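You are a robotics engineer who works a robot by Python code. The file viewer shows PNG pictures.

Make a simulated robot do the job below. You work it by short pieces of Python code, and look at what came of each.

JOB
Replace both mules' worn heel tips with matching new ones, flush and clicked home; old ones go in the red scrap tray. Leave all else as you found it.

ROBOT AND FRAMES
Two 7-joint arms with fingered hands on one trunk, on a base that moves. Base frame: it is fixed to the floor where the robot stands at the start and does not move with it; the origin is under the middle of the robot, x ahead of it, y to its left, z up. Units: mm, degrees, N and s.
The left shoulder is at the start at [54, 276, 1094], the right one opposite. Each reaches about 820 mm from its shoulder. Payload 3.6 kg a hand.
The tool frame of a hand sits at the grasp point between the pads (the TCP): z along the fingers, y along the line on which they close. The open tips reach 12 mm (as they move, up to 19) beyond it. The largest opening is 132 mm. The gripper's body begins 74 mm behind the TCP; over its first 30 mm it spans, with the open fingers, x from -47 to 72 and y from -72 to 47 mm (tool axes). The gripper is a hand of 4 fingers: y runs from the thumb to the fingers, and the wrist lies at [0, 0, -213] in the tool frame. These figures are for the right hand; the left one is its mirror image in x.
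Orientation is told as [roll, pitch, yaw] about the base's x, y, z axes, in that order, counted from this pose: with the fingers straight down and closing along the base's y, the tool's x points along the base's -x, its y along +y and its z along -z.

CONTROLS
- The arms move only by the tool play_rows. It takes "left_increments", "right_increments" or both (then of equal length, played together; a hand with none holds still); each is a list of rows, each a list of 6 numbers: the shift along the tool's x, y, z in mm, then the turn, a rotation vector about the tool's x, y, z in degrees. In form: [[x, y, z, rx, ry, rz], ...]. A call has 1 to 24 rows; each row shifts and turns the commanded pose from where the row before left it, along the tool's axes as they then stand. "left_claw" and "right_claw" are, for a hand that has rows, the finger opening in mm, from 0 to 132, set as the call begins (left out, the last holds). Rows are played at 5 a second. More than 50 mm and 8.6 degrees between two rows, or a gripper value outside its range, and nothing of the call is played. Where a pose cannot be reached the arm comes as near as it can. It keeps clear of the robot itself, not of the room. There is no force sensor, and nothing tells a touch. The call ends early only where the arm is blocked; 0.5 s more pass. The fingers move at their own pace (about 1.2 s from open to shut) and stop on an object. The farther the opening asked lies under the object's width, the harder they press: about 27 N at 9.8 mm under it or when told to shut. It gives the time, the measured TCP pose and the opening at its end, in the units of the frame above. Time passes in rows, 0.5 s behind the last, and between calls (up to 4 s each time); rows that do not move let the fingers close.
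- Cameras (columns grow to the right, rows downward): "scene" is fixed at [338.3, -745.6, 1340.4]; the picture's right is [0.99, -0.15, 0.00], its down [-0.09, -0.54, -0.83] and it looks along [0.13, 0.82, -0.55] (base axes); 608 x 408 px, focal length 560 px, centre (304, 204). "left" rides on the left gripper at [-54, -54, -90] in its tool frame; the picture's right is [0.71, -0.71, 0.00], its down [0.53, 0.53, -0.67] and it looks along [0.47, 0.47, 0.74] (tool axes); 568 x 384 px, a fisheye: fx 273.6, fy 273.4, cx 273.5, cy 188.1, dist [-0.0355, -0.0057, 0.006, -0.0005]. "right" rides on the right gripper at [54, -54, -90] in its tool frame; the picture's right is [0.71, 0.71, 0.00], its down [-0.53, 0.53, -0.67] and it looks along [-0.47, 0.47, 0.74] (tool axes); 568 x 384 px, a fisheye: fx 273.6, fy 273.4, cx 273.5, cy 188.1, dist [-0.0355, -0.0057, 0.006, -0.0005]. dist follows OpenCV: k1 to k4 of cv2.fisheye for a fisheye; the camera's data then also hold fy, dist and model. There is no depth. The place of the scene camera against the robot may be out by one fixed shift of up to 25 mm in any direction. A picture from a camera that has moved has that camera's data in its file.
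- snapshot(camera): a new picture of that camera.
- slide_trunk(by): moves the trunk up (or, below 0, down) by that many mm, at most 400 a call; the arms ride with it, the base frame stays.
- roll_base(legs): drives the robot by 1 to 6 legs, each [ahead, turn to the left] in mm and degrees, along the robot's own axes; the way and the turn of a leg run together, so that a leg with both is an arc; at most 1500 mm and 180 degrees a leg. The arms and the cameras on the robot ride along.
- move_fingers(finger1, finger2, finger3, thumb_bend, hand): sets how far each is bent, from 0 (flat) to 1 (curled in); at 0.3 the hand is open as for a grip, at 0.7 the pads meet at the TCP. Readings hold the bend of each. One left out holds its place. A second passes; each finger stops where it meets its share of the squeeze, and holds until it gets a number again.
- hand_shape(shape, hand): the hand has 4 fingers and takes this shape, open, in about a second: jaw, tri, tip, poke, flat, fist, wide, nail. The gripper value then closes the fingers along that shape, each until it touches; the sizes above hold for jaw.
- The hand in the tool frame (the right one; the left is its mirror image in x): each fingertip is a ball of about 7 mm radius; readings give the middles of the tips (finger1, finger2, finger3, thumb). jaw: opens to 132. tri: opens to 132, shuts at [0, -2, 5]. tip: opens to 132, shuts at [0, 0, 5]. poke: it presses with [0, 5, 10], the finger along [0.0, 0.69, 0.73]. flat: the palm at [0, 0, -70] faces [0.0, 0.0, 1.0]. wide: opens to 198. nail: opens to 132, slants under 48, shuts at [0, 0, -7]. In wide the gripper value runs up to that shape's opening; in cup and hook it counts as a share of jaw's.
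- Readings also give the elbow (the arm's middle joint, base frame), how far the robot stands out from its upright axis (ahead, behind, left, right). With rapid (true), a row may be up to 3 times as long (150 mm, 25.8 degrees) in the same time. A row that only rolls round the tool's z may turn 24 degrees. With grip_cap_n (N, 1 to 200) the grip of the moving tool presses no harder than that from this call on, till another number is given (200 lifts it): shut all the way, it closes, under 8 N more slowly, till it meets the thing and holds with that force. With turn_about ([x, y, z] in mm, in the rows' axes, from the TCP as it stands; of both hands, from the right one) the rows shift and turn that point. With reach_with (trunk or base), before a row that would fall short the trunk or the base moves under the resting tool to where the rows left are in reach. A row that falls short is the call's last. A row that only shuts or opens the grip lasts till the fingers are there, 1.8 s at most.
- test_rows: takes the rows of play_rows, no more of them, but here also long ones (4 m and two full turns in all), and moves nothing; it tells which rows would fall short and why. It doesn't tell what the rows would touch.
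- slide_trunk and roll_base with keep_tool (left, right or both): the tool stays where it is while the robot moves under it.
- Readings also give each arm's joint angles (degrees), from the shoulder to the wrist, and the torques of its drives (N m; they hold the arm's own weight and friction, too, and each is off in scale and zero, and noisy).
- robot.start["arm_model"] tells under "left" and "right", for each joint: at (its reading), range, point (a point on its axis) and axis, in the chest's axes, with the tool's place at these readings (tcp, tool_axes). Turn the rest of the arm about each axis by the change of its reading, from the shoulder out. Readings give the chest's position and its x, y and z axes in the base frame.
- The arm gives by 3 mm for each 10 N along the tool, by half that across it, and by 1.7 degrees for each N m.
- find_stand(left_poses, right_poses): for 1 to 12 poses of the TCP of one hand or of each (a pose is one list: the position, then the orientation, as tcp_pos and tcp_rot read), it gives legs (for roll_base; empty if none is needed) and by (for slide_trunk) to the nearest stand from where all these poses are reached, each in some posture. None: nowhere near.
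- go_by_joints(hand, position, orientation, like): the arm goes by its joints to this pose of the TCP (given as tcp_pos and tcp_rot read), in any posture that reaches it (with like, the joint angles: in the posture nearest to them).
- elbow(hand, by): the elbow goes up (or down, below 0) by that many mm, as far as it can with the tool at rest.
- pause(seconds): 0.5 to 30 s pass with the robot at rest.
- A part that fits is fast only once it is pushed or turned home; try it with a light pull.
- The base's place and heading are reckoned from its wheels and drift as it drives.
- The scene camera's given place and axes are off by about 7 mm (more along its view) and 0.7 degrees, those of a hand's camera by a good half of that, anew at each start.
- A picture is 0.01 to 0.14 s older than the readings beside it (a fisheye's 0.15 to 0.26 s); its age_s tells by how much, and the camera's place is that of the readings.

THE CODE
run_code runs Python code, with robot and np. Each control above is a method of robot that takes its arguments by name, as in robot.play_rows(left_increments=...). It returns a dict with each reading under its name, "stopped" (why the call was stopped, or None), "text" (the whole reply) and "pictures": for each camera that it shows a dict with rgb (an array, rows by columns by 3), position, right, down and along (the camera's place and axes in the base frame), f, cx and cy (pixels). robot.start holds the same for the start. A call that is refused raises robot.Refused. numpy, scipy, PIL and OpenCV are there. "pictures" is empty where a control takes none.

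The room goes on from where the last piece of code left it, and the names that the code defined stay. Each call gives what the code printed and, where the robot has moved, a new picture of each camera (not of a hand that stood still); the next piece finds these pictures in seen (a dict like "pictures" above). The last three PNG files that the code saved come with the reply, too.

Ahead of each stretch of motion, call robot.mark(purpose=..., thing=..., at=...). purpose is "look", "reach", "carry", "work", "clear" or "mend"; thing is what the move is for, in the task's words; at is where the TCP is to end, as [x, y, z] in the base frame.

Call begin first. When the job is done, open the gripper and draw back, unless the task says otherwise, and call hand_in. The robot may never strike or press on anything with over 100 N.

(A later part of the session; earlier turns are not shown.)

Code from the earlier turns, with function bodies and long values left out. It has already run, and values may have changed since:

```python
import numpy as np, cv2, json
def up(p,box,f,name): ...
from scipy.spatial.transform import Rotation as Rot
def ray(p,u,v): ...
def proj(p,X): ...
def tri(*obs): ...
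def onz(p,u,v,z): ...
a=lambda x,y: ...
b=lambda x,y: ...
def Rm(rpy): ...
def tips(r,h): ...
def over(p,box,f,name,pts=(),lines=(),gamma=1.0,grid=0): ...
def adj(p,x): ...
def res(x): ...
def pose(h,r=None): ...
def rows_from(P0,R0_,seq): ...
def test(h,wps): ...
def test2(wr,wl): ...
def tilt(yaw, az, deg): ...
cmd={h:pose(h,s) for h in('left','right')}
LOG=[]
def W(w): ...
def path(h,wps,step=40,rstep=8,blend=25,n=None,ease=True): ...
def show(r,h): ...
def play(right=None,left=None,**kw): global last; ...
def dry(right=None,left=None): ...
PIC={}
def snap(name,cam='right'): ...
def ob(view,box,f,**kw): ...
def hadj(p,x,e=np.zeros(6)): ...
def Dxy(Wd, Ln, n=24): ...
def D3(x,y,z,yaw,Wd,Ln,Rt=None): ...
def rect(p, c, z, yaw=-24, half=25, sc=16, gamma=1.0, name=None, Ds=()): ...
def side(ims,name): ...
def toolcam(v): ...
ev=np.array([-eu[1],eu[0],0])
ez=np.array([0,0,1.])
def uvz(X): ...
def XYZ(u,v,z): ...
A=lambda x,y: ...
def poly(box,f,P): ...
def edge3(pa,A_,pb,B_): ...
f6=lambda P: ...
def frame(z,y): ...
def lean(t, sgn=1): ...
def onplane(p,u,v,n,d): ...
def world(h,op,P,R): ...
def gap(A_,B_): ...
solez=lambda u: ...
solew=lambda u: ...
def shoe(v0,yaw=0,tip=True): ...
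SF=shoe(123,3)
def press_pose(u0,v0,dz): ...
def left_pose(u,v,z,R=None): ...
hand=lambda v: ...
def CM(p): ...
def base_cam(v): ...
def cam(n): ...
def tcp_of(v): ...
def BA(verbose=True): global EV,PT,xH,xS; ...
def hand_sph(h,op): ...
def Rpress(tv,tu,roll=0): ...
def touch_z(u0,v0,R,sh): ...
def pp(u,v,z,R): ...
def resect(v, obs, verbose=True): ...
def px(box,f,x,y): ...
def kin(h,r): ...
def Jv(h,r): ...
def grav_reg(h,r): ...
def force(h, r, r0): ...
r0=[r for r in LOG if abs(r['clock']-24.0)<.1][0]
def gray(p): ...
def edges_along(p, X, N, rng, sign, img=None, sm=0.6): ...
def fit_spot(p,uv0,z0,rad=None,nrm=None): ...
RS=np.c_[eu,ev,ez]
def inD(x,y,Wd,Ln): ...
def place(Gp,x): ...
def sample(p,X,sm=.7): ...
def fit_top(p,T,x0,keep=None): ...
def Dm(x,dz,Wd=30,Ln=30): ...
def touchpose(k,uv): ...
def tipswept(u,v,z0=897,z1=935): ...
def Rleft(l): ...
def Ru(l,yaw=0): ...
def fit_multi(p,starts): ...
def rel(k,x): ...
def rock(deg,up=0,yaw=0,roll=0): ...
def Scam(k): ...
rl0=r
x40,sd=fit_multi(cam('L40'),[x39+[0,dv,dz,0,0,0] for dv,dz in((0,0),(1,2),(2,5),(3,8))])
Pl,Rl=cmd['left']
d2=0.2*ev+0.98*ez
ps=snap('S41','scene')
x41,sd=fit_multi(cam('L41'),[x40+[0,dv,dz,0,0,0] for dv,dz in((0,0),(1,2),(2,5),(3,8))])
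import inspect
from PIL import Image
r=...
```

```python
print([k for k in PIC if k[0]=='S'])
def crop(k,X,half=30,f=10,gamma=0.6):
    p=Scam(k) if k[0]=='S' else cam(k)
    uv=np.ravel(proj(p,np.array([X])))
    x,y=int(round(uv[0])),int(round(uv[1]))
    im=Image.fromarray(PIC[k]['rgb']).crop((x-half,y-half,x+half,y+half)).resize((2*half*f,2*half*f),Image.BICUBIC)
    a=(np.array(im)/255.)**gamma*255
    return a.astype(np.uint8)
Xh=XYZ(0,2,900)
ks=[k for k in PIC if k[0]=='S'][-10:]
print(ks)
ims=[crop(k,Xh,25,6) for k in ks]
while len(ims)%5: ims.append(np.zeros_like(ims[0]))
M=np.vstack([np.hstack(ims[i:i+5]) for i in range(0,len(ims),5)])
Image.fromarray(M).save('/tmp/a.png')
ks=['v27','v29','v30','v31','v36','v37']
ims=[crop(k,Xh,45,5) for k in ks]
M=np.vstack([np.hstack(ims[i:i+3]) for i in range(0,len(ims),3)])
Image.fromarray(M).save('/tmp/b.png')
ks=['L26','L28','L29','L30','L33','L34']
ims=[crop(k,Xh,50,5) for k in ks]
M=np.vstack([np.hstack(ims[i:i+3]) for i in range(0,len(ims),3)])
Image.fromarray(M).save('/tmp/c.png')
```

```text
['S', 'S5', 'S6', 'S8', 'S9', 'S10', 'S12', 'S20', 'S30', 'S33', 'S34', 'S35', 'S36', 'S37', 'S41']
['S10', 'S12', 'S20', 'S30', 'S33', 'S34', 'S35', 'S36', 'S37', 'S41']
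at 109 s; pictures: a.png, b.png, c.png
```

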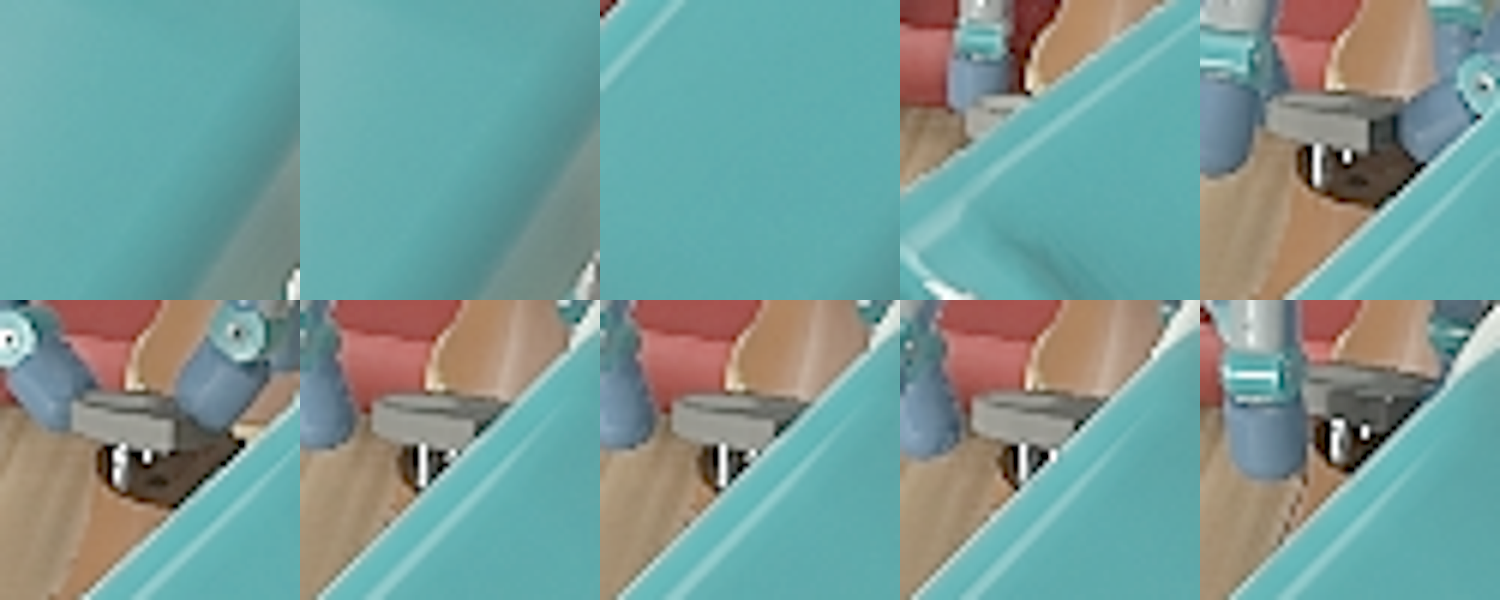

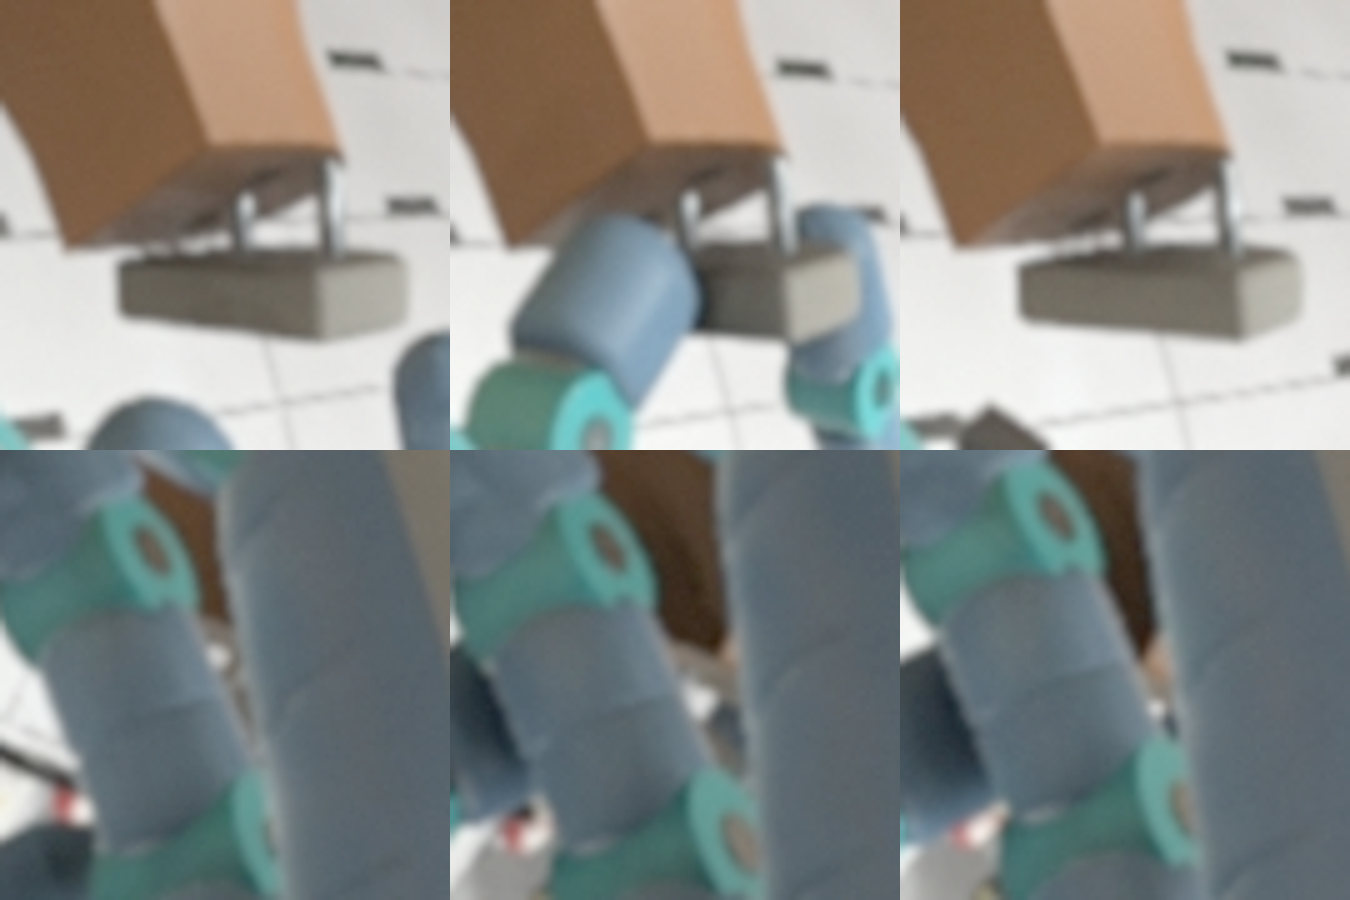

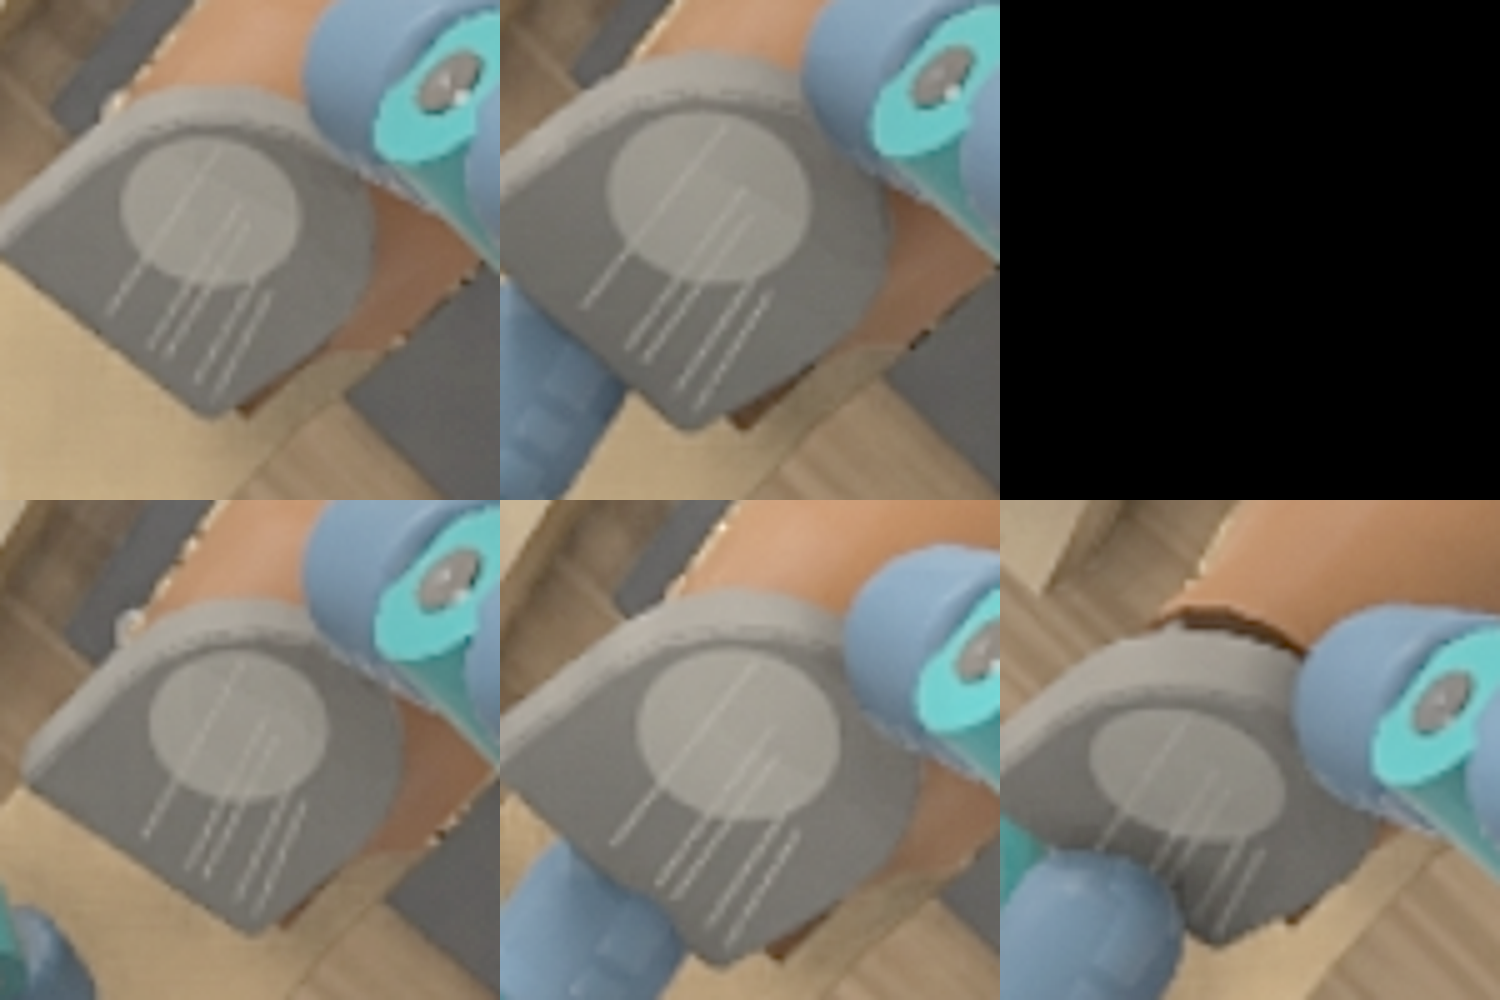

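```python
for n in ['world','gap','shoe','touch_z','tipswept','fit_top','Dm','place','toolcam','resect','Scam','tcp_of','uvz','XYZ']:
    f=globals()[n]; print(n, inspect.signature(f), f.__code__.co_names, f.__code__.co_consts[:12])
rL=LOG[-1]
PL,RL=pose('left',rL); PR,RR=pose('right',rL)
print(uvz(PL),uvz(PR))
A=world('right',[6],PR,RR); print(type(A), np.shape(A) if not isinstance(A,tuple) else [np.shape(a) for a in A])
```

```text
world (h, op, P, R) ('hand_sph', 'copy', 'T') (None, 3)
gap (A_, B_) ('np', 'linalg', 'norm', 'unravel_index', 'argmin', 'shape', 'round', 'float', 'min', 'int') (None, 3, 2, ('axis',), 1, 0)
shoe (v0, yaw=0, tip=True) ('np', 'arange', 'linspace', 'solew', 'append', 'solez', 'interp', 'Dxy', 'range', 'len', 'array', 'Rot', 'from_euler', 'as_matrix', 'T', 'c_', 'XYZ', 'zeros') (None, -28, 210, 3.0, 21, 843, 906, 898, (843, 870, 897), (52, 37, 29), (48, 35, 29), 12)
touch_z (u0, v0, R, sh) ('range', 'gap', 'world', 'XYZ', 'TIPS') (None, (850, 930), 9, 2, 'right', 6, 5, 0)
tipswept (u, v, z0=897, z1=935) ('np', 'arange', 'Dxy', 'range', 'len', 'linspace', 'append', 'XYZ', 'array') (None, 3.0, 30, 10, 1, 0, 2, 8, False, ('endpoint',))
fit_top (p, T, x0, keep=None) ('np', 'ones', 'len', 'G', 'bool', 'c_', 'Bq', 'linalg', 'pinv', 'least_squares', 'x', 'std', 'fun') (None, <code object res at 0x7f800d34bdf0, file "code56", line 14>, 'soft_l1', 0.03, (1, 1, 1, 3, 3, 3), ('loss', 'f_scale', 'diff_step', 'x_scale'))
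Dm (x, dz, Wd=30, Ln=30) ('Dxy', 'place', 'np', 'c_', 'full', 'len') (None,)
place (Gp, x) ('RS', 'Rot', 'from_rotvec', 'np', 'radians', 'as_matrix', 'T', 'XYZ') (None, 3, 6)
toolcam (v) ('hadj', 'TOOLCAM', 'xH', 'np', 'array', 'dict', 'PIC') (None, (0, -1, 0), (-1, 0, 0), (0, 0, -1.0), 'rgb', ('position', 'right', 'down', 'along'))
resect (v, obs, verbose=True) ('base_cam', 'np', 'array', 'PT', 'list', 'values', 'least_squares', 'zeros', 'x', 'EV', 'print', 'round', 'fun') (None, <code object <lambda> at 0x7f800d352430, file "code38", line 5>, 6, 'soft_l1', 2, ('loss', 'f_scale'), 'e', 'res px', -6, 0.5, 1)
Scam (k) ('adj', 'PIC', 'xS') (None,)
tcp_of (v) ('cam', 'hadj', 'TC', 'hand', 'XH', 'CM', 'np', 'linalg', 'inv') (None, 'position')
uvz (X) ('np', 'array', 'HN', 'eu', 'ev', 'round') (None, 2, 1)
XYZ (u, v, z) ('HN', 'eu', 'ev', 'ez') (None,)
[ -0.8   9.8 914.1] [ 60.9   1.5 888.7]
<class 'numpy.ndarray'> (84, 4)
at 109 s; pictures: none, as the robot has not moved
```

```python
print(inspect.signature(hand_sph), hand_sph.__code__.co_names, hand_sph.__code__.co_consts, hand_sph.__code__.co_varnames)
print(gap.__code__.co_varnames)
A=world('left',[31],np.zeros(3),np.eye(3)); print(A.shape); print(np.round(A[::4],0))
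A=world('left',[70,31,118,31],np.zeros(3),np.eye(3)); print(A.shape)
print(force('left',rL,rl0), force('right',rL,r0))
```

```text
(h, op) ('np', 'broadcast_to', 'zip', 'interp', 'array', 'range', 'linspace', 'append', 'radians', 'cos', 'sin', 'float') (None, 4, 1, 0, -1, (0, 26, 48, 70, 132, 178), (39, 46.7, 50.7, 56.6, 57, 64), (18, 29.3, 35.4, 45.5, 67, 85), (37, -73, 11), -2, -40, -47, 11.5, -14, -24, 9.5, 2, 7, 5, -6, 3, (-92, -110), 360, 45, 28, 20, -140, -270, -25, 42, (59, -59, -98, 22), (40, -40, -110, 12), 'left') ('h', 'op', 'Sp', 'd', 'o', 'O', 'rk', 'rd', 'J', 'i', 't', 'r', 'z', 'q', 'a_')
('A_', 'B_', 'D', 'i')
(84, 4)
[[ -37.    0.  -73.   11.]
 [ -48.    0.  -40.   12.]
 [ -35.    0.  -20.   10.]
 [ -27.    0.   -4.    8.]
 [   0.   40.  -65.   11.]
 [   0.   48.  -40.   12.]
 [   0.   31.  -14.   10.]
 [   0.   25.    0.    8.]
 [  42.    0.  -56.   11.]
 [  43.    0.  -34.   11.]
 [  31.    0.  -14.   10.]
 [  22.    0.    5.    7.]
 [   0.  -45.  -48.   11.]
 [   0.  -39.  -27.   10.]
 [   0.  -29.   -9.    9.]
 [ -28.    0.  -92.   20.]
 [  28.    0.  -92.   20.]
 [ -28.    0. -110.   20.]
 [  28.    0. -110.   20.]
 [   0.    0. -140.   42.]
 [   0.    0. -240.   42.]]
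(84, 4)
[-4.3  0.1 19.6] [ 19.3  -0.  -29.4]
at 109 s; pictures: none, as the robot has not moved
```

```python
xt=np.array([0.3,8.8,918.4])
p=cam('L41')
res=fit_multi(p,[np.array([0.3,8.8,918.4,-24,-7,-17.])])
print(res)
```

```text
(array([  0.25751193,   8.82011626, 918.41719344, -23.51199908,  -5.06478493, -18.25955059]), np.float64(0.023500682371609932))
at 109 s; pictures: none, as the robot has not moved
```

```python
xt=res[0].copy(); xt[2]+=1.2
Rtip=RS@Rot.from_rotvec(np.radians(xt[3:])).as_matrix()
Ctop=XYZ(*xt[:3])
nrm=Rtip[:,2]
print('normal uvz',RS.T@nrm,'tool z',RS.T@RL[:,2])
Fb=Ctop+Rtip@np.array([0,6.5,-8]); Fe=Ctop+Rtip@np.array([0,6.5,-20]); Ne=Ctop+Rtip@np.array([0,-6.5,-20])
print('F base',uvz(Fb),'F end',uvz(Fe),'N end',uvz(Ne))
print('tips',[uvz(t) for t in tips(rL,'left')])
AR=world('right',6,PR,RR)
def twist(P,R,ax,c,deg):
    Q=Rot.from_rotvec(ax*np.radians(deg)).as_matrix()
    return c+Q@(P-c),Q@R
for axn,ax in (('pin',nrm),('vert',ez)):
  for op1 in (70,132,178):
    out=[]
    for d in (0,15,30,45,60,75,90):
        P2,R2=twist(PL,RL,ax,Fb,d)
        out.append(gap(world('left',[op1,31,118,31],P2,R2),AR))
    print(axn,op1,out)
```

```text
normal uvz [-0.02047195  0.40538853  0.91391523] tool z [ 0.07900968 -0.44685189 -0.89111214]
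F base [  2.5  11.2 909.8] F end [  2.8   6.4 898.9] N end [ -1.4  -4.9 903.8]
tips [array([-10.9, -31.6, 922.1]), array([ 18.7,   2.6, 912.4]), array([ 17.6,  62.4, 878. ]), array([-18.1,  11.7, 907.6])]
pin 70 [(8.1, 19), (9.0, 14), (-1.6, 14), (-7.9, 14), (-5.0, 14), (-2.9, 6), (-8.4, 7)]
pin 132 [(8.1, 19), (11.6, 21), (-3.7, 14), (-10.8, 14), (1.3, 9), (-11.7, 8), (-18.1, 8)]
pin 178 [(8.1, 19), (11.6, 21), (-4.3, 14), (-20.2, 14), (-14.0, 11), (-16.5, 8), (-5.2, 7)]
vert 70 [(8.1, 19), (9.5, 14), (-0.7, 14), (-7.3, 14), (-3.6, 14), (3.0, 14), (3.9, 14)]
vert 132 [(8.1, 19), (13.7, 29), (-0.3, 14), (-14.3, 14), (-2.2, 11), (-0.0, 11), (-12.6, 12)]
vert 178 [(8.1, 19), (13.7, 29), (1.8, 14), (-18.9, 14), (-24.2, 12), (-14.8, 12), (-11.8, 11)]
at 109 s; pictures: none, as the robot has not moved
```

```python
def gap2(A,B):
    D=np.linalg.norm(A[:,None,:3]-B[None,:,:3],axis=2)-A[:,None,3]-B[None,:,3]
    i=np.unravel_index(np.argmin(D),D.shape); return round(float(D.min()),1),int(i[0]),int(i[1]),np.round(uvz(B[i[1],:3])).tolist()
for axn,ax in (('pin',nrm),('vert',ez)):
  for op1 in (34,45,70):
    print(axn,op1)
    for d in (15,25,35,45,60,75,90):
        P2,R2=twist(PL,RL,ax,Fb,d)
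        print('   ',d,gap2(world('left',[op1,31,118,31],P2,R2),AR), 'far shoe',gap2(world('left',[op1,31,118,31],P2,R2),SF)[0])
```

```text
pin 34
    15 (11.6, 21, 34, [64.0, 1.0, 946.0]) far shoe 25.0
    25 (9.0, 14, 19, [26.0, -32.0, 918.0]) far shoe 27.7
    35 (6.3, 14, 19, [26.0, -32.0, 918.0]) far shoe 33.7
    45 (4.4, 14, 21, [30.0, -27.0, 914.0]) far shoe 41.3
    60 (3.5, 14, 21, [30.0, -27.0, 914.0]) far shoe 55.1
    75 (4.0, 14, 22, [34.0, -22.0, 909.0]) far shoe 48.0
    90 (0.1, 6, 34, [64.0, 1.0, 946.0]) far shoe 42.3
pin 45
    15 (10.5, 14, 19, [26.0, -32.0, 918.0]) far shoe 25.0
    25 (5.7, 14, 19, [26.0, -32.0, 918.0]) far shoe 27.7
    35 (1.9, 14, 19, [26.0, -32.0, 918.0]) far shoe 33.7
    45 (0.1, 14, 19, [26.0, -32.0, 918.0]) far shoe 41.3
    60 (-0.6, 14, 21, [30.0, -27.0, 914.0]) far shoe 55.1
    75 (1.0, 14, 22, [34.0, -22.0, 909.0]) far shoe 48.0
    90 (-1.8, 6, 34, [64.0, 1.0, 946.0]) far shoe 42.3
pin 70
    15 (9.0, 14, 19, [26.0, -32.0, 918.0]) far shoe 25.0
    25 (1.8, 14, 19, [26.0, -32.0, 918.0]) far shoe 27.7
    35 (-4.6, 14, 19, [26.0, -32.0, 918.0]) far shoe 33.7
    45 (-7.9, 14, 19, [26.0, -32.0, 918.0]) far shoe 41.3
    60 (-5.0, 14, 21, [30.0, -27.0, 914.0]) far shoe 55.1
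    75 (-2.9, 6, 33, [66.0, -6.0, 951.0]) far shoe 48.0
    90 (-8.4, 7, 34, [64.0, 1.0, 946.0]) far shoe 42.3
vert 34
    15 (13.0, 14, 19, [26.0, -32.0, 918.0]) far shoe 25.6
    25 (9.3, 14, 19, [26.0, -32.0, 918.0]) far shoe 29.2
    35 (6.5, 14, 19, [26.0, -32.0, 918.0]) far shoe 36.0
    45 (5.0, 14, 21, [30.0, -27.0, 914.0]) far shoe 44.4
    60 (4.0, 14, 21, [30.0, -27.0, 914.0]) far shoe 57.1
    75 (5.7, 14, 22, [34.0, -22.0, 909.0]) far shoe 67.9
    90 (9.5, 14, 23, [38.0, -17.0, 904.0]) far shoe 67.3
vert 45
    15 (10.8, 14, 19, [26.0, -32.0, 918.0]) far shoe 25.6
    25 (6.1, 14, 19, [26.0, -32.0, 918.0]) far shoe 29.2
    35 (2.3, 14, 19, [26.0, -32.0, 918.0]) far shoe 36.0
    45 (0.4, 14, 19, [26.0, -32.0, 918.0]) far shoe 44.4
    60 (0.2, 14, 21, [30.0, -27.0, 914.0]) far shoe 57.1
    75 (3.3, 14, 22, [34.0, -22.0, 909.0]) far shoe 67.9
    90 (8.3, 14, 23, [38.0, -17.0, 904.0]) far shoe 67.3
vert 70
    15 (9.5, 14, 19, [26.0, -32.0, 918.0]) far shoe 25.6
    25 (2.6, 14, 19, [26.0, -32.0, 918.0]) far shoe 29.2
    35 (-3.6, 14, 19, [26.0, -32.0, 918.0]) far shoe 36.0
    45 (-7.3, 14, 19, [26.0, -32.0, 918.0]) far shoe 44.4
    60 (-3.6, 14, 19, [26.0, -32.0, 918.0]) far shoe 57.1
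    75 (3.0, 14, 22, [34.0, -22.0, 909.0]) far shoe 67.9
    90 (3.9, 14, 37, [63.0, 3.0, 930.0]) far shoe 67.3
at 109 s; pictures: none, as the robot has not moved
```

```python
Cm=Ctop-nrm*4
print('tip centre in tool',RL.T@(Cm-PL), 'near face',RL.T@(Ctop+Rtip@np.array([0,-15,-8])-PL),'far',RL.T@(Ctop+Rtip@np.array([0,15,-8])-PL))
print('tip axes in tool',np.round(RL.T@Rtip,2))
Pc,Rc=cmd['left']
piv=Fb-nrm*8
piv_cmd=piv+(Pc-PL)
wps=[]
for d in (8,16,24,32,40,48,56,64):
    P2,R2=twist(Pc,Rc,ez,piv_cmd,d); wps.append([*P2,R2])
seq=path('left',wps,step=10,rstep=6,blend=0)
print(len(seq))
print(dry(left=seq))
```

```text
tip centre in tool [-2.77300663  1.95349738 -0.39181402] near face [-17.6206714    0.76848555   3.98341142] far [12.31420999  2.58649819  3.2102971 ]
tip axes in tool [[-0.06  1.   -0.03]
 [ 1.    0.06  0.07]
 [ 0.07 -0.03 -1.  ]]
12
True
at 109 s; pictures: scene
```

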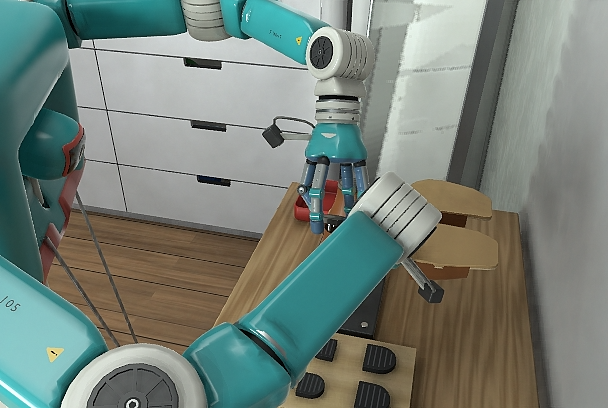

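```python
robot.mark(purpose='mend',thing='worn heel tip of the near mule (twist its wedged pin free)',at=[float(x) for x in PL])
r=robot.move_fingers(finger1=0.575,hand='left'); LOG.append(r)
print(r['left_bend'],r['left_fingertips'],r['left_tcp_pos'],force('left',r,rl0))
ok=r['left_fingertips'][0][0]>-30 and r['left_opening']>25
print(ok, r['left_opening'])
if ok:
    seq=path('left',wps[:6],step=10,rstep=6,blend=0)
    r=play(left=seq)
    print(r['stopped'],r['left_tcp_pos'],r['left_tcp_rot'],r['left_bend'],r['left_fingertips'])
    print('L',force('left',r,rl0),'R',force('right',r,r0),uvz(r['right_tcp_pos']),uvz(r['left_tcp_pos']))
snap('L42','left'); snap('S42','scene')
Image.fromarray(np.hstack([crop('L42',XYZ(0,6,912),70,5,0.8),crop('S42',XYZ(0,6,908),35,10)])).save('/tmp/a.png')
```

```text
[0.56, 0.62, 0.33, 0.62] [[-29.2, -0.3, 6.5], [-0.4, 19.9, 6.3], [65.6, 0.1, 10.1], [-0.3, -18.3, 3.6]] [496.1, -120.2, 916.0] [-3.1 -2.2 19.9]
False 19.2
at 110 s; pictures: scene, left, a.png
```

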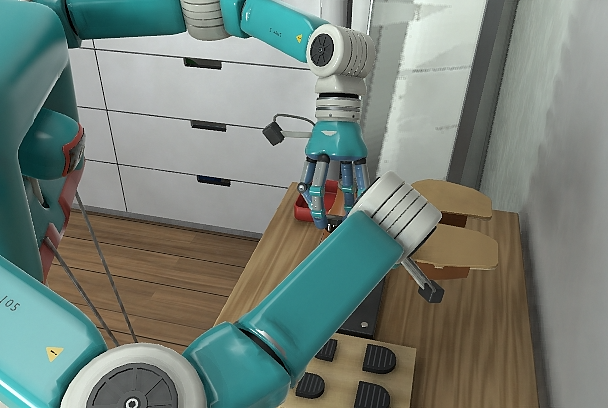

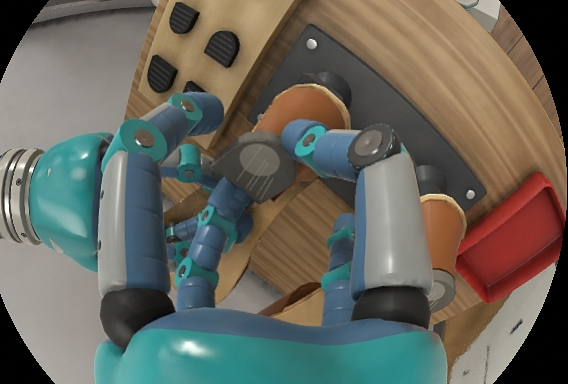

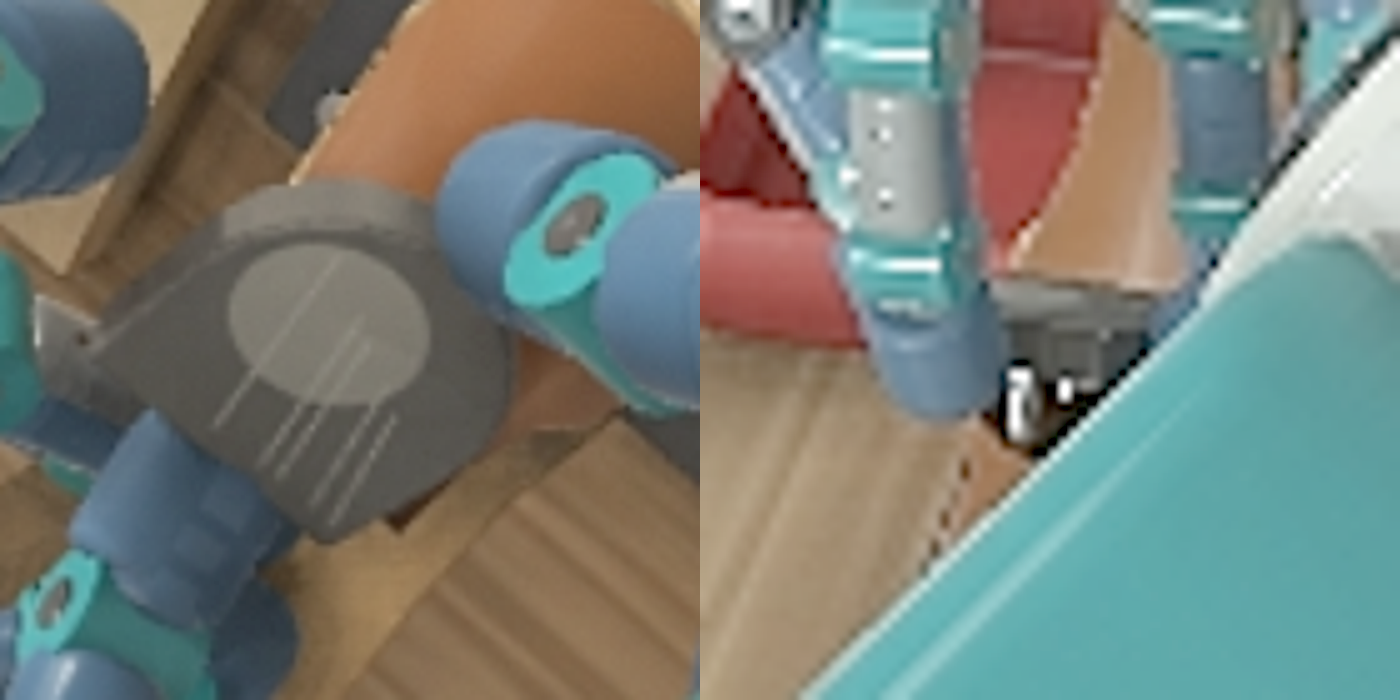

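```python
r=robot.move_fingers(finger1=0.6,hand='left'); LOG.append(r)
print(r['left_bend'],r['left_fingertips'],r['left_tcp_pos'],force('left',r,rl0))
ft=np.array(r['left_fingertips'])
ok=ft[0,0]>-28 and ft[1,1]-ft[3,1]>33
print(ok)
if ok:
    seq=path('left',wps[:6],step=10,rstep=6,blend=0)
    r=play(left=seq)
    print(r['stopped'],r['left_tcp_pos'],r['left_tcp_rot'],r['left_bend'],r['left_fingertips'])
    print('L',force('left',r,rl0),'R',force('right',r,r0),uvz(r['right_tcp_pos']),uvz(r['left_tcp_pos']))
snap('L42','left'); snap('S42','scene')
Image.fromarray(np.hstack([crop('L42',XYZ(0,6,912),70,5,0.8),crop('S42',XYZ(0,6,908),35,10)])).save('/tmp/a.png')
```

```text
[0.59, 0.62, 0.33, 0.62] [[-23.9, -0.2, 5.7], [-0.4, 19.9, 6.3], [65.6, 0.1, 10.1], [-0.3, -18.3, 3.6]] [495.6, -119.2, 917.6] [-2.5 -2.3 17.9]
True
t 112.9 stopped None
left pos [493.6, -122.5, 922.9] rot [12.4, -25.0, -83.0] open 10.6 cmd [ 496.  -120.8  922. ]
  tips [[-23.9, -0.2, 5.7], [-0.4, -0.2, -5.0], [65.6, 0.1, 10.1], [0.5, -7.4, -0.7]] bend [0.6, 0.77, 0.33, 0.65]
  q [113.9, 19.1, -97.3, 79.1, -77.2, 45.6, -87.6] tq [11.87, 5.9, 4.42, -2.93, -0.2, -0.38, -0.07] elbow [345.9, 219.8, 1193.9]
None [493.6, -122.5, 922.9] [12.4, -25.0, -83.0] [0.6, 0.77, 0.33, 0.65] [[-23.9, -0.2, 5.7], [-0.4, -0.2, -5.0], [65.6, 0.1, 10.1], [0.5, -7.4, -0.7]]
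L [0.8 0.6 0.7] R [ 18.8   0.7 -26.4] [ 59.2   1.2 886.6] [ -2.5   6.3 922.9]
at 113 s; pictures: scene, left, a.png
```

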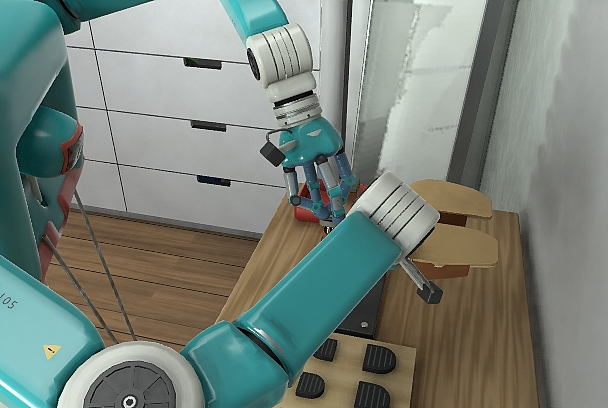

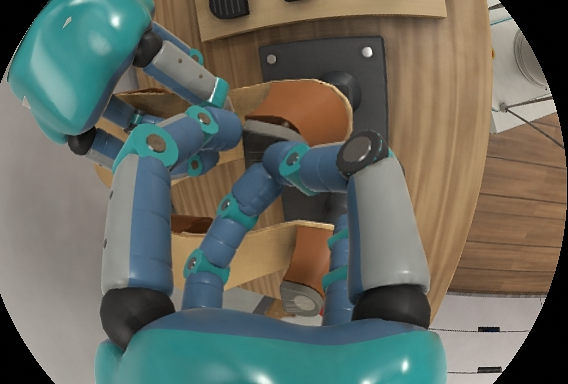

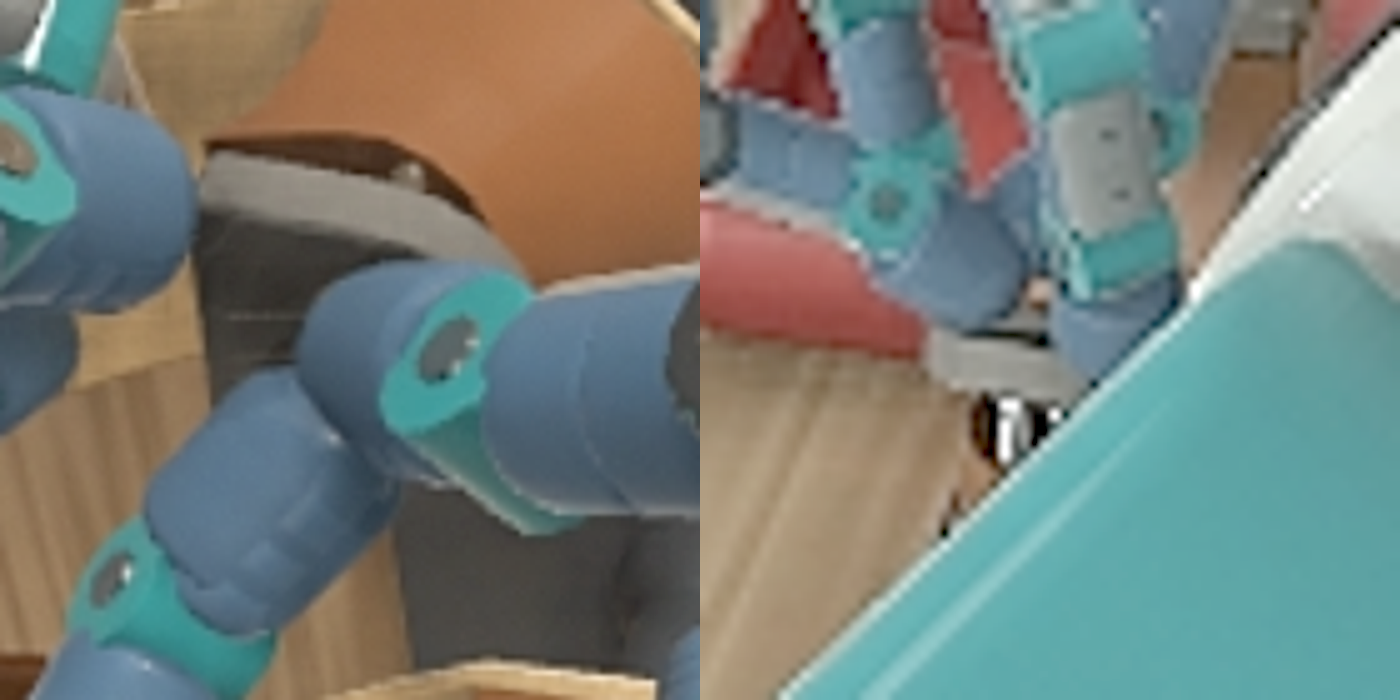

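```python
snap('L43','left'); snap('v43','right')
p=cam('L43'); print(uvz(p['position']))
Image.fromarray(crop('L43',XYZ(0,-4,903),36,16,0.55)).save('/tmp/a.png')
Image.fromarray(crop('S42',XYZ(0,0,903),20,25,0.5)).save('/tmp/b.png')
Image.fromarray(PIC['L43']['rgb']).resize((1420,960),Image.BICUBIC).save('/tmp/c.png')
```

```text
[ -57.4  -41.3 1014.7]
at 113 s; pictures: a.png, b.png, c.png
```

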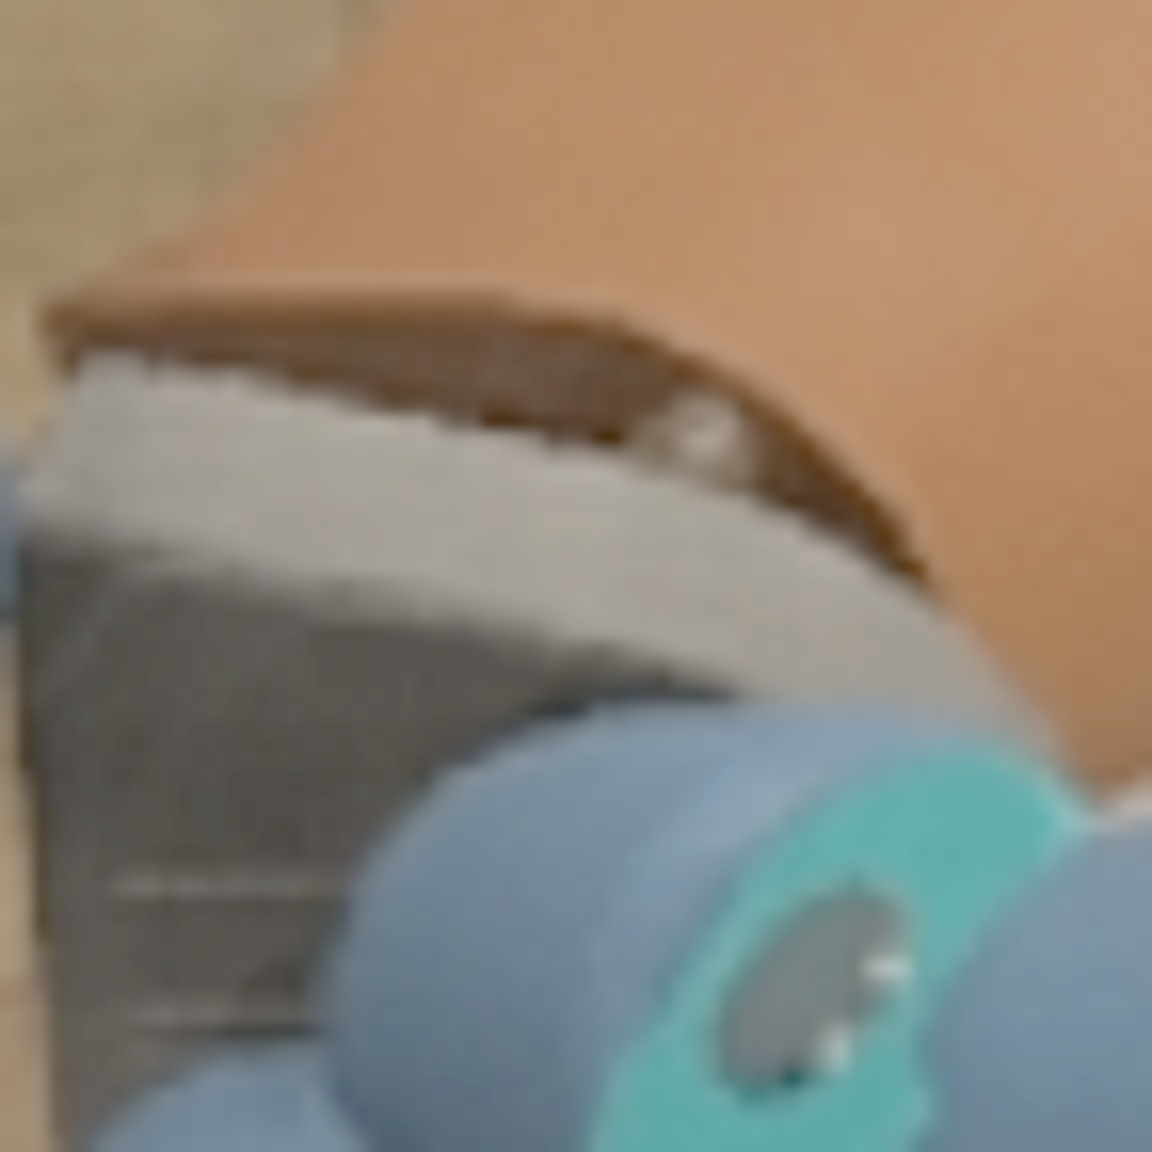

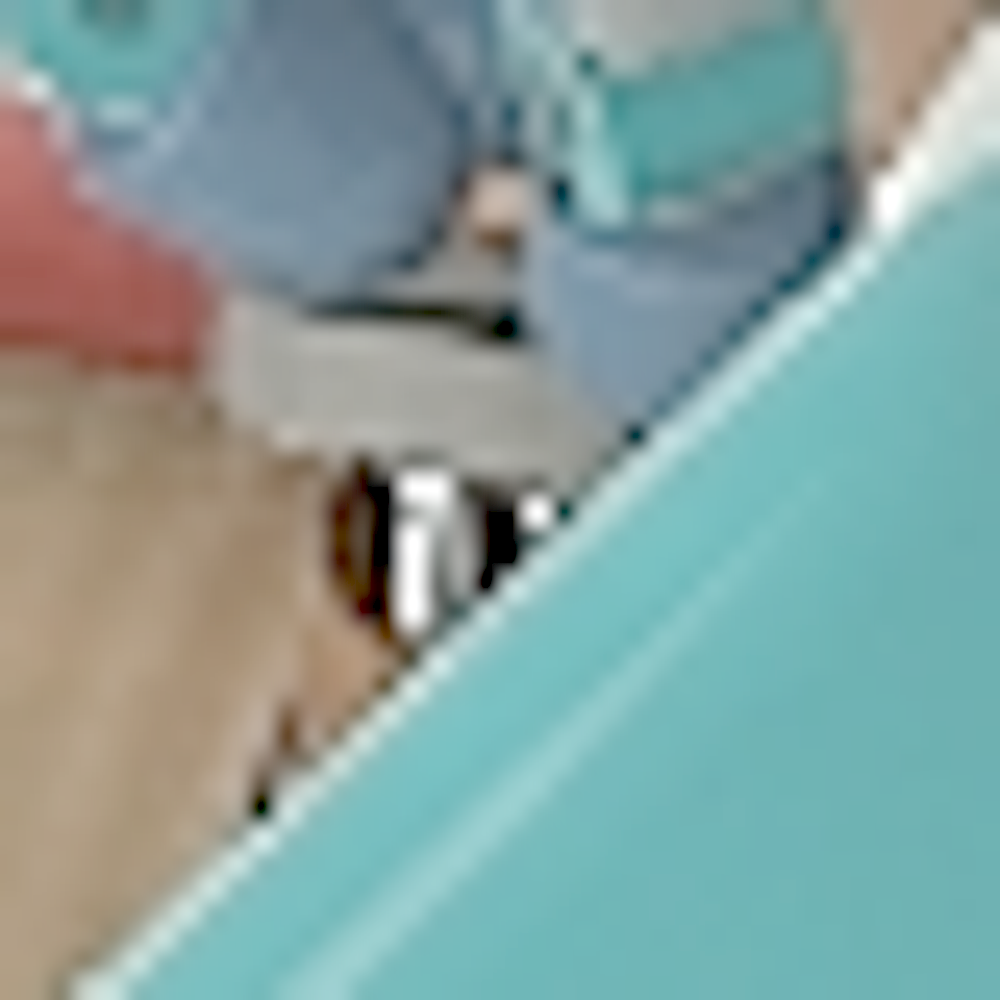

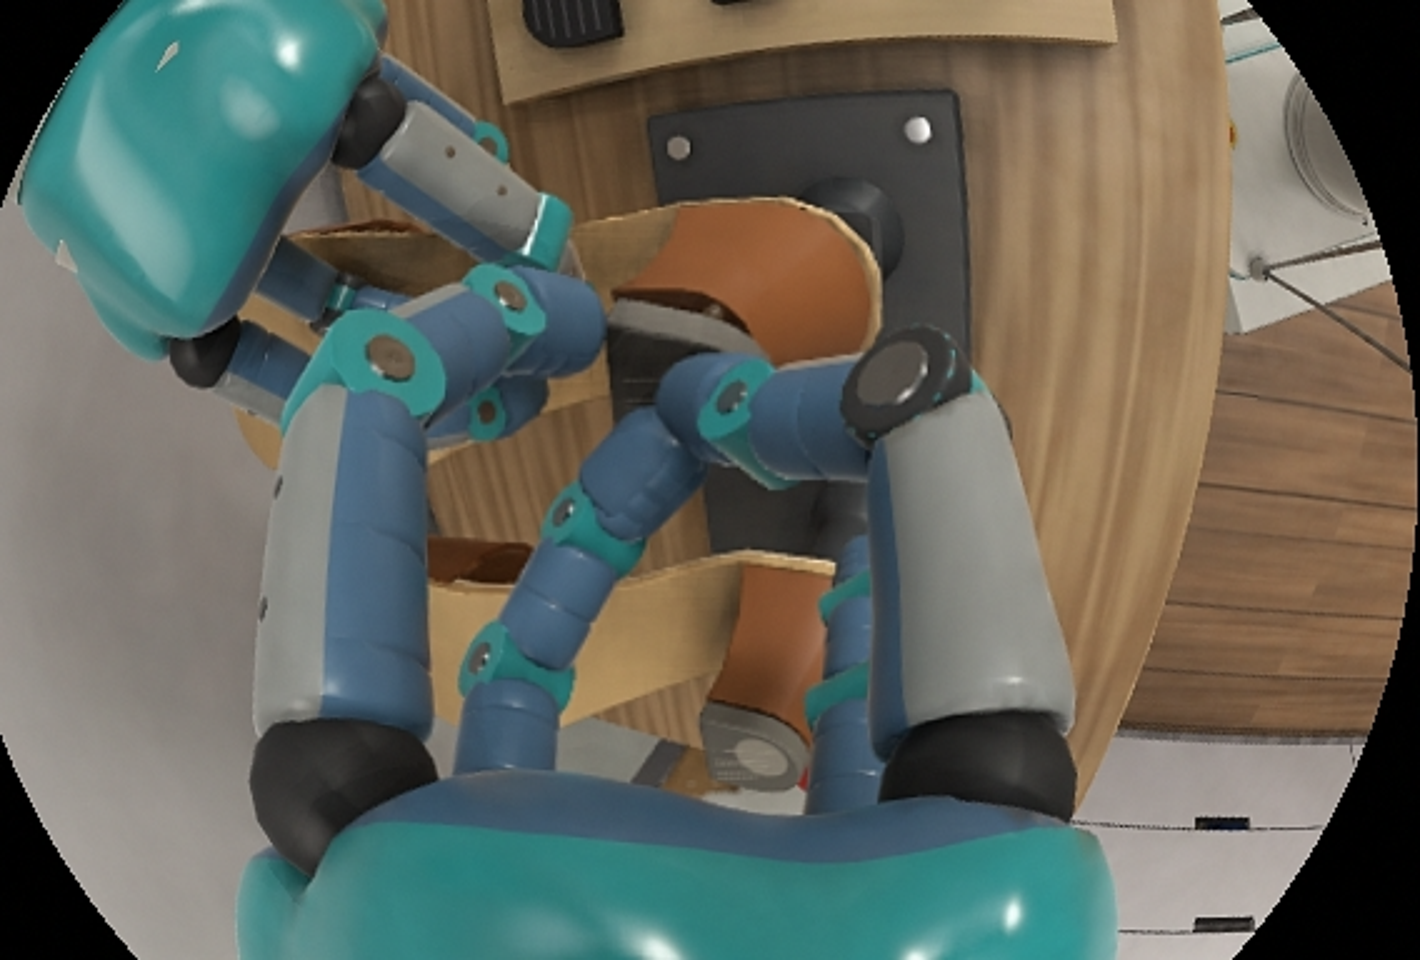

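```python
for i,r in enumerate(LOG):
    if 'left_tcp_pos' not in r: continue
    try:
        fl=force('left',r,rl0); fr=force('right',r,r0)
    except Exception as e:
        fl=fr=None
    if r['clock']>60:
        print(i,r['clock'],r['left_shape'],r['left_opening'],uvz(r['left_tcp_pos']),r['left_bend'],[ [round(x) for x in t] for t in r['left_fingertips']],fl,'| R',fr)
```

```text
35 61.2 tip 28.6 [ -2.3   1.6 905.6] [0.15, 0.66, 0.15, 0.62] [[-87, 0, -2], [0, 15, 3], [88, 0, -3], [0, -17, 3]] [-3.9 -3.3  5.6] | R [  7.3   0.6 -11. ]
36 62.9 tip 25.1 [ -2.5   1.1 919.7] [0.27, 0.67, 0.24, 0.62] [[-75, 0, 4], [0, 13, 4], [79, 0, 2], [1, -17, 4]] [-6.8 -3.4 18.4] | R [ 10.6   2.6 -18.5]
37 64.4 tip 24.6 [ -2.1   0.6 907.3] [0.28, 0.67, 0.26, 0.62] [[-75, 0, 4], [0, 13, 4], [77, 0, 4], [1, -17, 4]] [-7.  -2.3  7. ] | R [ 11.1   0.4 -14.3]
38 66.6 tip 43.6 [ -2.5   1.  907.6] [0.11, 0.57, 0.07, 0.56] [[-90, 0, -4], [0, 29, 6], [94, 0, -8], [1, -28, 5]] [ 0.5 -0.4  1.2] | R [  8.    0.1 -11.8]
39 76.6 tip 45.2 [ -2.7  -1.1 929.6] [0.11, 0.56, 0.07, 0.56] [[-90, 0, -4], [0, 29, 6], [94, 0, -8], [0, -30, 5]] [-0.1  0.3  1.3] | R [ 4.5  1.  -9.9]
40 78.1 tip 45.2 [ -1.    0.4 911.9] [0.11, 0.56, 0.07, 0.56] [[-90, 0, -4], [0, 29, 6], [94, 0, -8], [0, -30, 5]] [ 0.  -0.2  0.5] | R [  6.    0.7 -11.3]
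41 79.8 tip 27.6 [ -1.4   0.2 911.8] [0.13, 0.63, 0.14, 0.61] [[-90, 0, -3], [0, 18, 4], [89, 0, -2], [0, -22, 5]] [1.2 0.3 1.5] | R [  5.7   0.5 -11.4]
42 83.2 tip 0.0 [-58.8 257.4 787.2] [0.28, 0.71, 0.27, 0.7] [[-76, 0, 4], [0, 3, 6], [76, 0, 4], [-1, -5, 6]] [ 0.3 -0.4  0.4] | R [  2.7   0.7 -11.4]
43 92.3 tip 46.7 [ -3.2  -1.7 928.8] [0.06, 0.56, 0.06, 0.56] [[-96, 0, -9], [-1, 29, 6], [95, 0, -8], [0, -30, 5]] [-0.2  0.2  1.4] | R [ 12.6   0.6 -22.6]
44 93.8 tip 46.7 [ -5.1   5.2 910.9] [0.06, 0.56, 0.06, 0.56] [[-96, 0, -9], [-1, 29, 6], [95, 0, -8], [0, -30, 5]] [-0.   0.5  1.3] | R [ 13.7   0.6 -23.4]
45 95.5 tip 29.9 [ -5.2   5.  910.4] [0.16, 0.63, 0.15, 0.61] [[-87, -1, -2], [0, 19, 4], [86, 0, -1], [0, -20, 3]] [0.2 0.1 3.3] | R [ 15.1   1.3 -24.3]
46 96.6 tip 29.6 [ -3.8   7.2 913.2] [0.27, 0.63, 0.25, 0.61] [[-76, 0, 4], [0, 19, 4], [78, 0, 2], [0, -20, 3]] [-3.9  1.7 15. ] | R [ 15.1  -0.1 -24.7]
47 97.8 tip 27.2 [ -7.2   7.5 914.1] [0.27, 0.63, 0.28, 0.62] [[-76, 0, 4], [0, 18, 5], [76, 0, 4], [0, -16, 3]] [-2.2 -1.9  5.5] | R [ 14.1   1.1 -24.6]
48 99.5 tip 46.9 [ -4.    4.7 908.7] [0.05, 0.56, 0.08, 0.56] [[-96, 0, -9], [0, 30, 5], [93, 0, -7], [0, -30, 5]] [-0.2 -0.4  0.9] | R [ 12.   -2.3 -10.5]
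49 101.2 tip 46.9 [ -3.8   4.9 907.5] [0.05, 0.56, 0.08, 0.56] [[-96, 0, -9], [0, 30, 5], [93, 0, -7], [0, -30, 5]] [-0.4  0.3  1.1] | R [10.7 -0.2 -9.3]
50 102.9 tip 46.9 [ -0.9   4.7 905.6] [0.05, 0.56, 0.08, 0.56] [[-96, 0, -9], [0, 30, 5], [93, 0, -7], [0, -30, 5]] [0. 0. 0.] | R [ 17.9   3.7 -24.7]
51 104.8 tip 27.6 [ -1.6   4.1 902.7] [0.14, 0.64, 0.17, 0.62] [[-88, 1, -4], [1, 18, 4], [84, 0, 0], [0, -18, 3]] [-2.6  2.5  7.2] | R [ 19.2   3.7 -25.9]
52 106.2 fingers 31.5 [ -1.4   4.3 902.7] [0.47, 0.64, 0.33, 0.62] [[-42, 0, 11], [1, 18, 4], [66, 0, 10], [0, -19, 4]] [-2.1  1.9  8.5] | R [ 19.3   2.7 -25.7]
53 107.5 fingers 31.4 [ -0.1   8.3 907.1] [0.47, 0.63, 0.33, 0.62] [[-42, 0, 11], [0, 18, 3], [66, 0, 10], [0, -19, 4]] [-4.1  2.9 17.5] | R [ 20.3  -0.1 -27.9]
54 108.7 fingers 31.2 [ -0.8   9.8 914.1] [0.47, 0.62, 0.33, 0.62] [[-42, 0, 11], [0, 20, 6], [66, 0, 10], [0, -18, 4]] [-4.3  0.1 19.6] | R [ 19.3  -0.  -29.4]
55 109.5 fingers 19.2 [ -1.1   9.5 916. ] [0.56, 0.62, 0.33, 0.62] [[-29, 0, 6], [0, 20, 6], [66, 0, 10], [0, -18, 4]] [-3.1 -2.2 19.9] | R [ 19.6   0.2 -29. ]
56 110.6 fingers 15.1 [ -2.   10.2 917.6] [0.59, 0.62, 0.33, 0.62] [[-24, 0, 6], [0, 20, 6], [66, 0, 10], [0, -18, 4]] [-2.5 -2.3 17.9] | R [ 19.5   1.2 -29.2]
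57 112.9 fingers 10.6 [ -2.5   6.3 922.9] [0.6, 0.77, 0.33, 0.65] [[-24, 0, 6], [0, 0, -5], [66, 0, 10], [0, -7, -1]] [0.8 0.6 0.7] | R [ 18.8   0.7 -26.4]
at 113 s; pictures: none, as the robot has not moved
```

```python
rL=LOG[-1]; PR,RR=pose('right',rL); AR=world('right',6,PR,RR)
def Rhook(l,roll,yaw=-17):
    # hand level across the tip (roll 0), wrist leaning l toward the rear; roll>0: wrist toward +v
    Q=Rot.from_euler('z',yaw,degrees=True).as_matrix()@Rot.from_euler('y',-l,degrees=True).as_matrix()@Rot.from_euler('x',-roll,degrees=True).as_matrix()
    return RS@Q@np.array([[-1,0,0],[0,1,0],[0,0,-1.]])
for l in (8,12,16):
  for roll in (0,6):
    R=Rhook(l,roll)
    print(l,roll,np.round(RS.T@R[:,2],2),end=' ')
    w1=pp(-4,3,926,R); w2=pp(-4,3,903,R)
    seq=path('left',[w1,w2],step=15,rstep=7,blend=3)
    P2=np.array(W(w2)[0])
    print(len(seq),dry(left=seq),[gap2(world('left',op,P2,R),AR) for op in (48,26)])
```

```text
8 0 [ 0.13 -0.04 -0.99] 9 True [(-0.6, 14, 23, [37.0, -17.0, 902.0]), (6.0, 82, 71, [54.0, -66.0, 978.0])]
8 6 [ 0.1  -0.14 -0.98] 9 True [(-0.6, 14, 23, [37.0, -17.0, 902.0]), (5.8, 4, 33, [64.0, -6.0, 949.0])]
12 0 [ 0.2  -0.06 -0.98] 9 True [(0.5, 14, 23, [37.0, -17.0, 902.0]), (7.5, 12, 22, [32.0, -22.0, 907.0])]
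12 6 [ 0.17 -0.16 -0.97] 9 True [(0.5, 14, 23, [37.0, -17.0, 902.0]), (7.9, 13, 22, [32.0, -22.0, 907.0])]
16 0 [ 0.26 -0.08 -0.96] 9 True [(1.3, 14, 22, [32.0, -22.0, 907.0]), (8.5, 13, 22, [32.0, -22.0, 907.0])]
16 6 [ 0.23 -0.18 -0.96] 9 True [(1.3, 14, 22, [32.0, -22.0, 907.0]), (8.8, 13, 22, [32.0, -22.0, 907.0])]
at 113 s; pictures: scene
```

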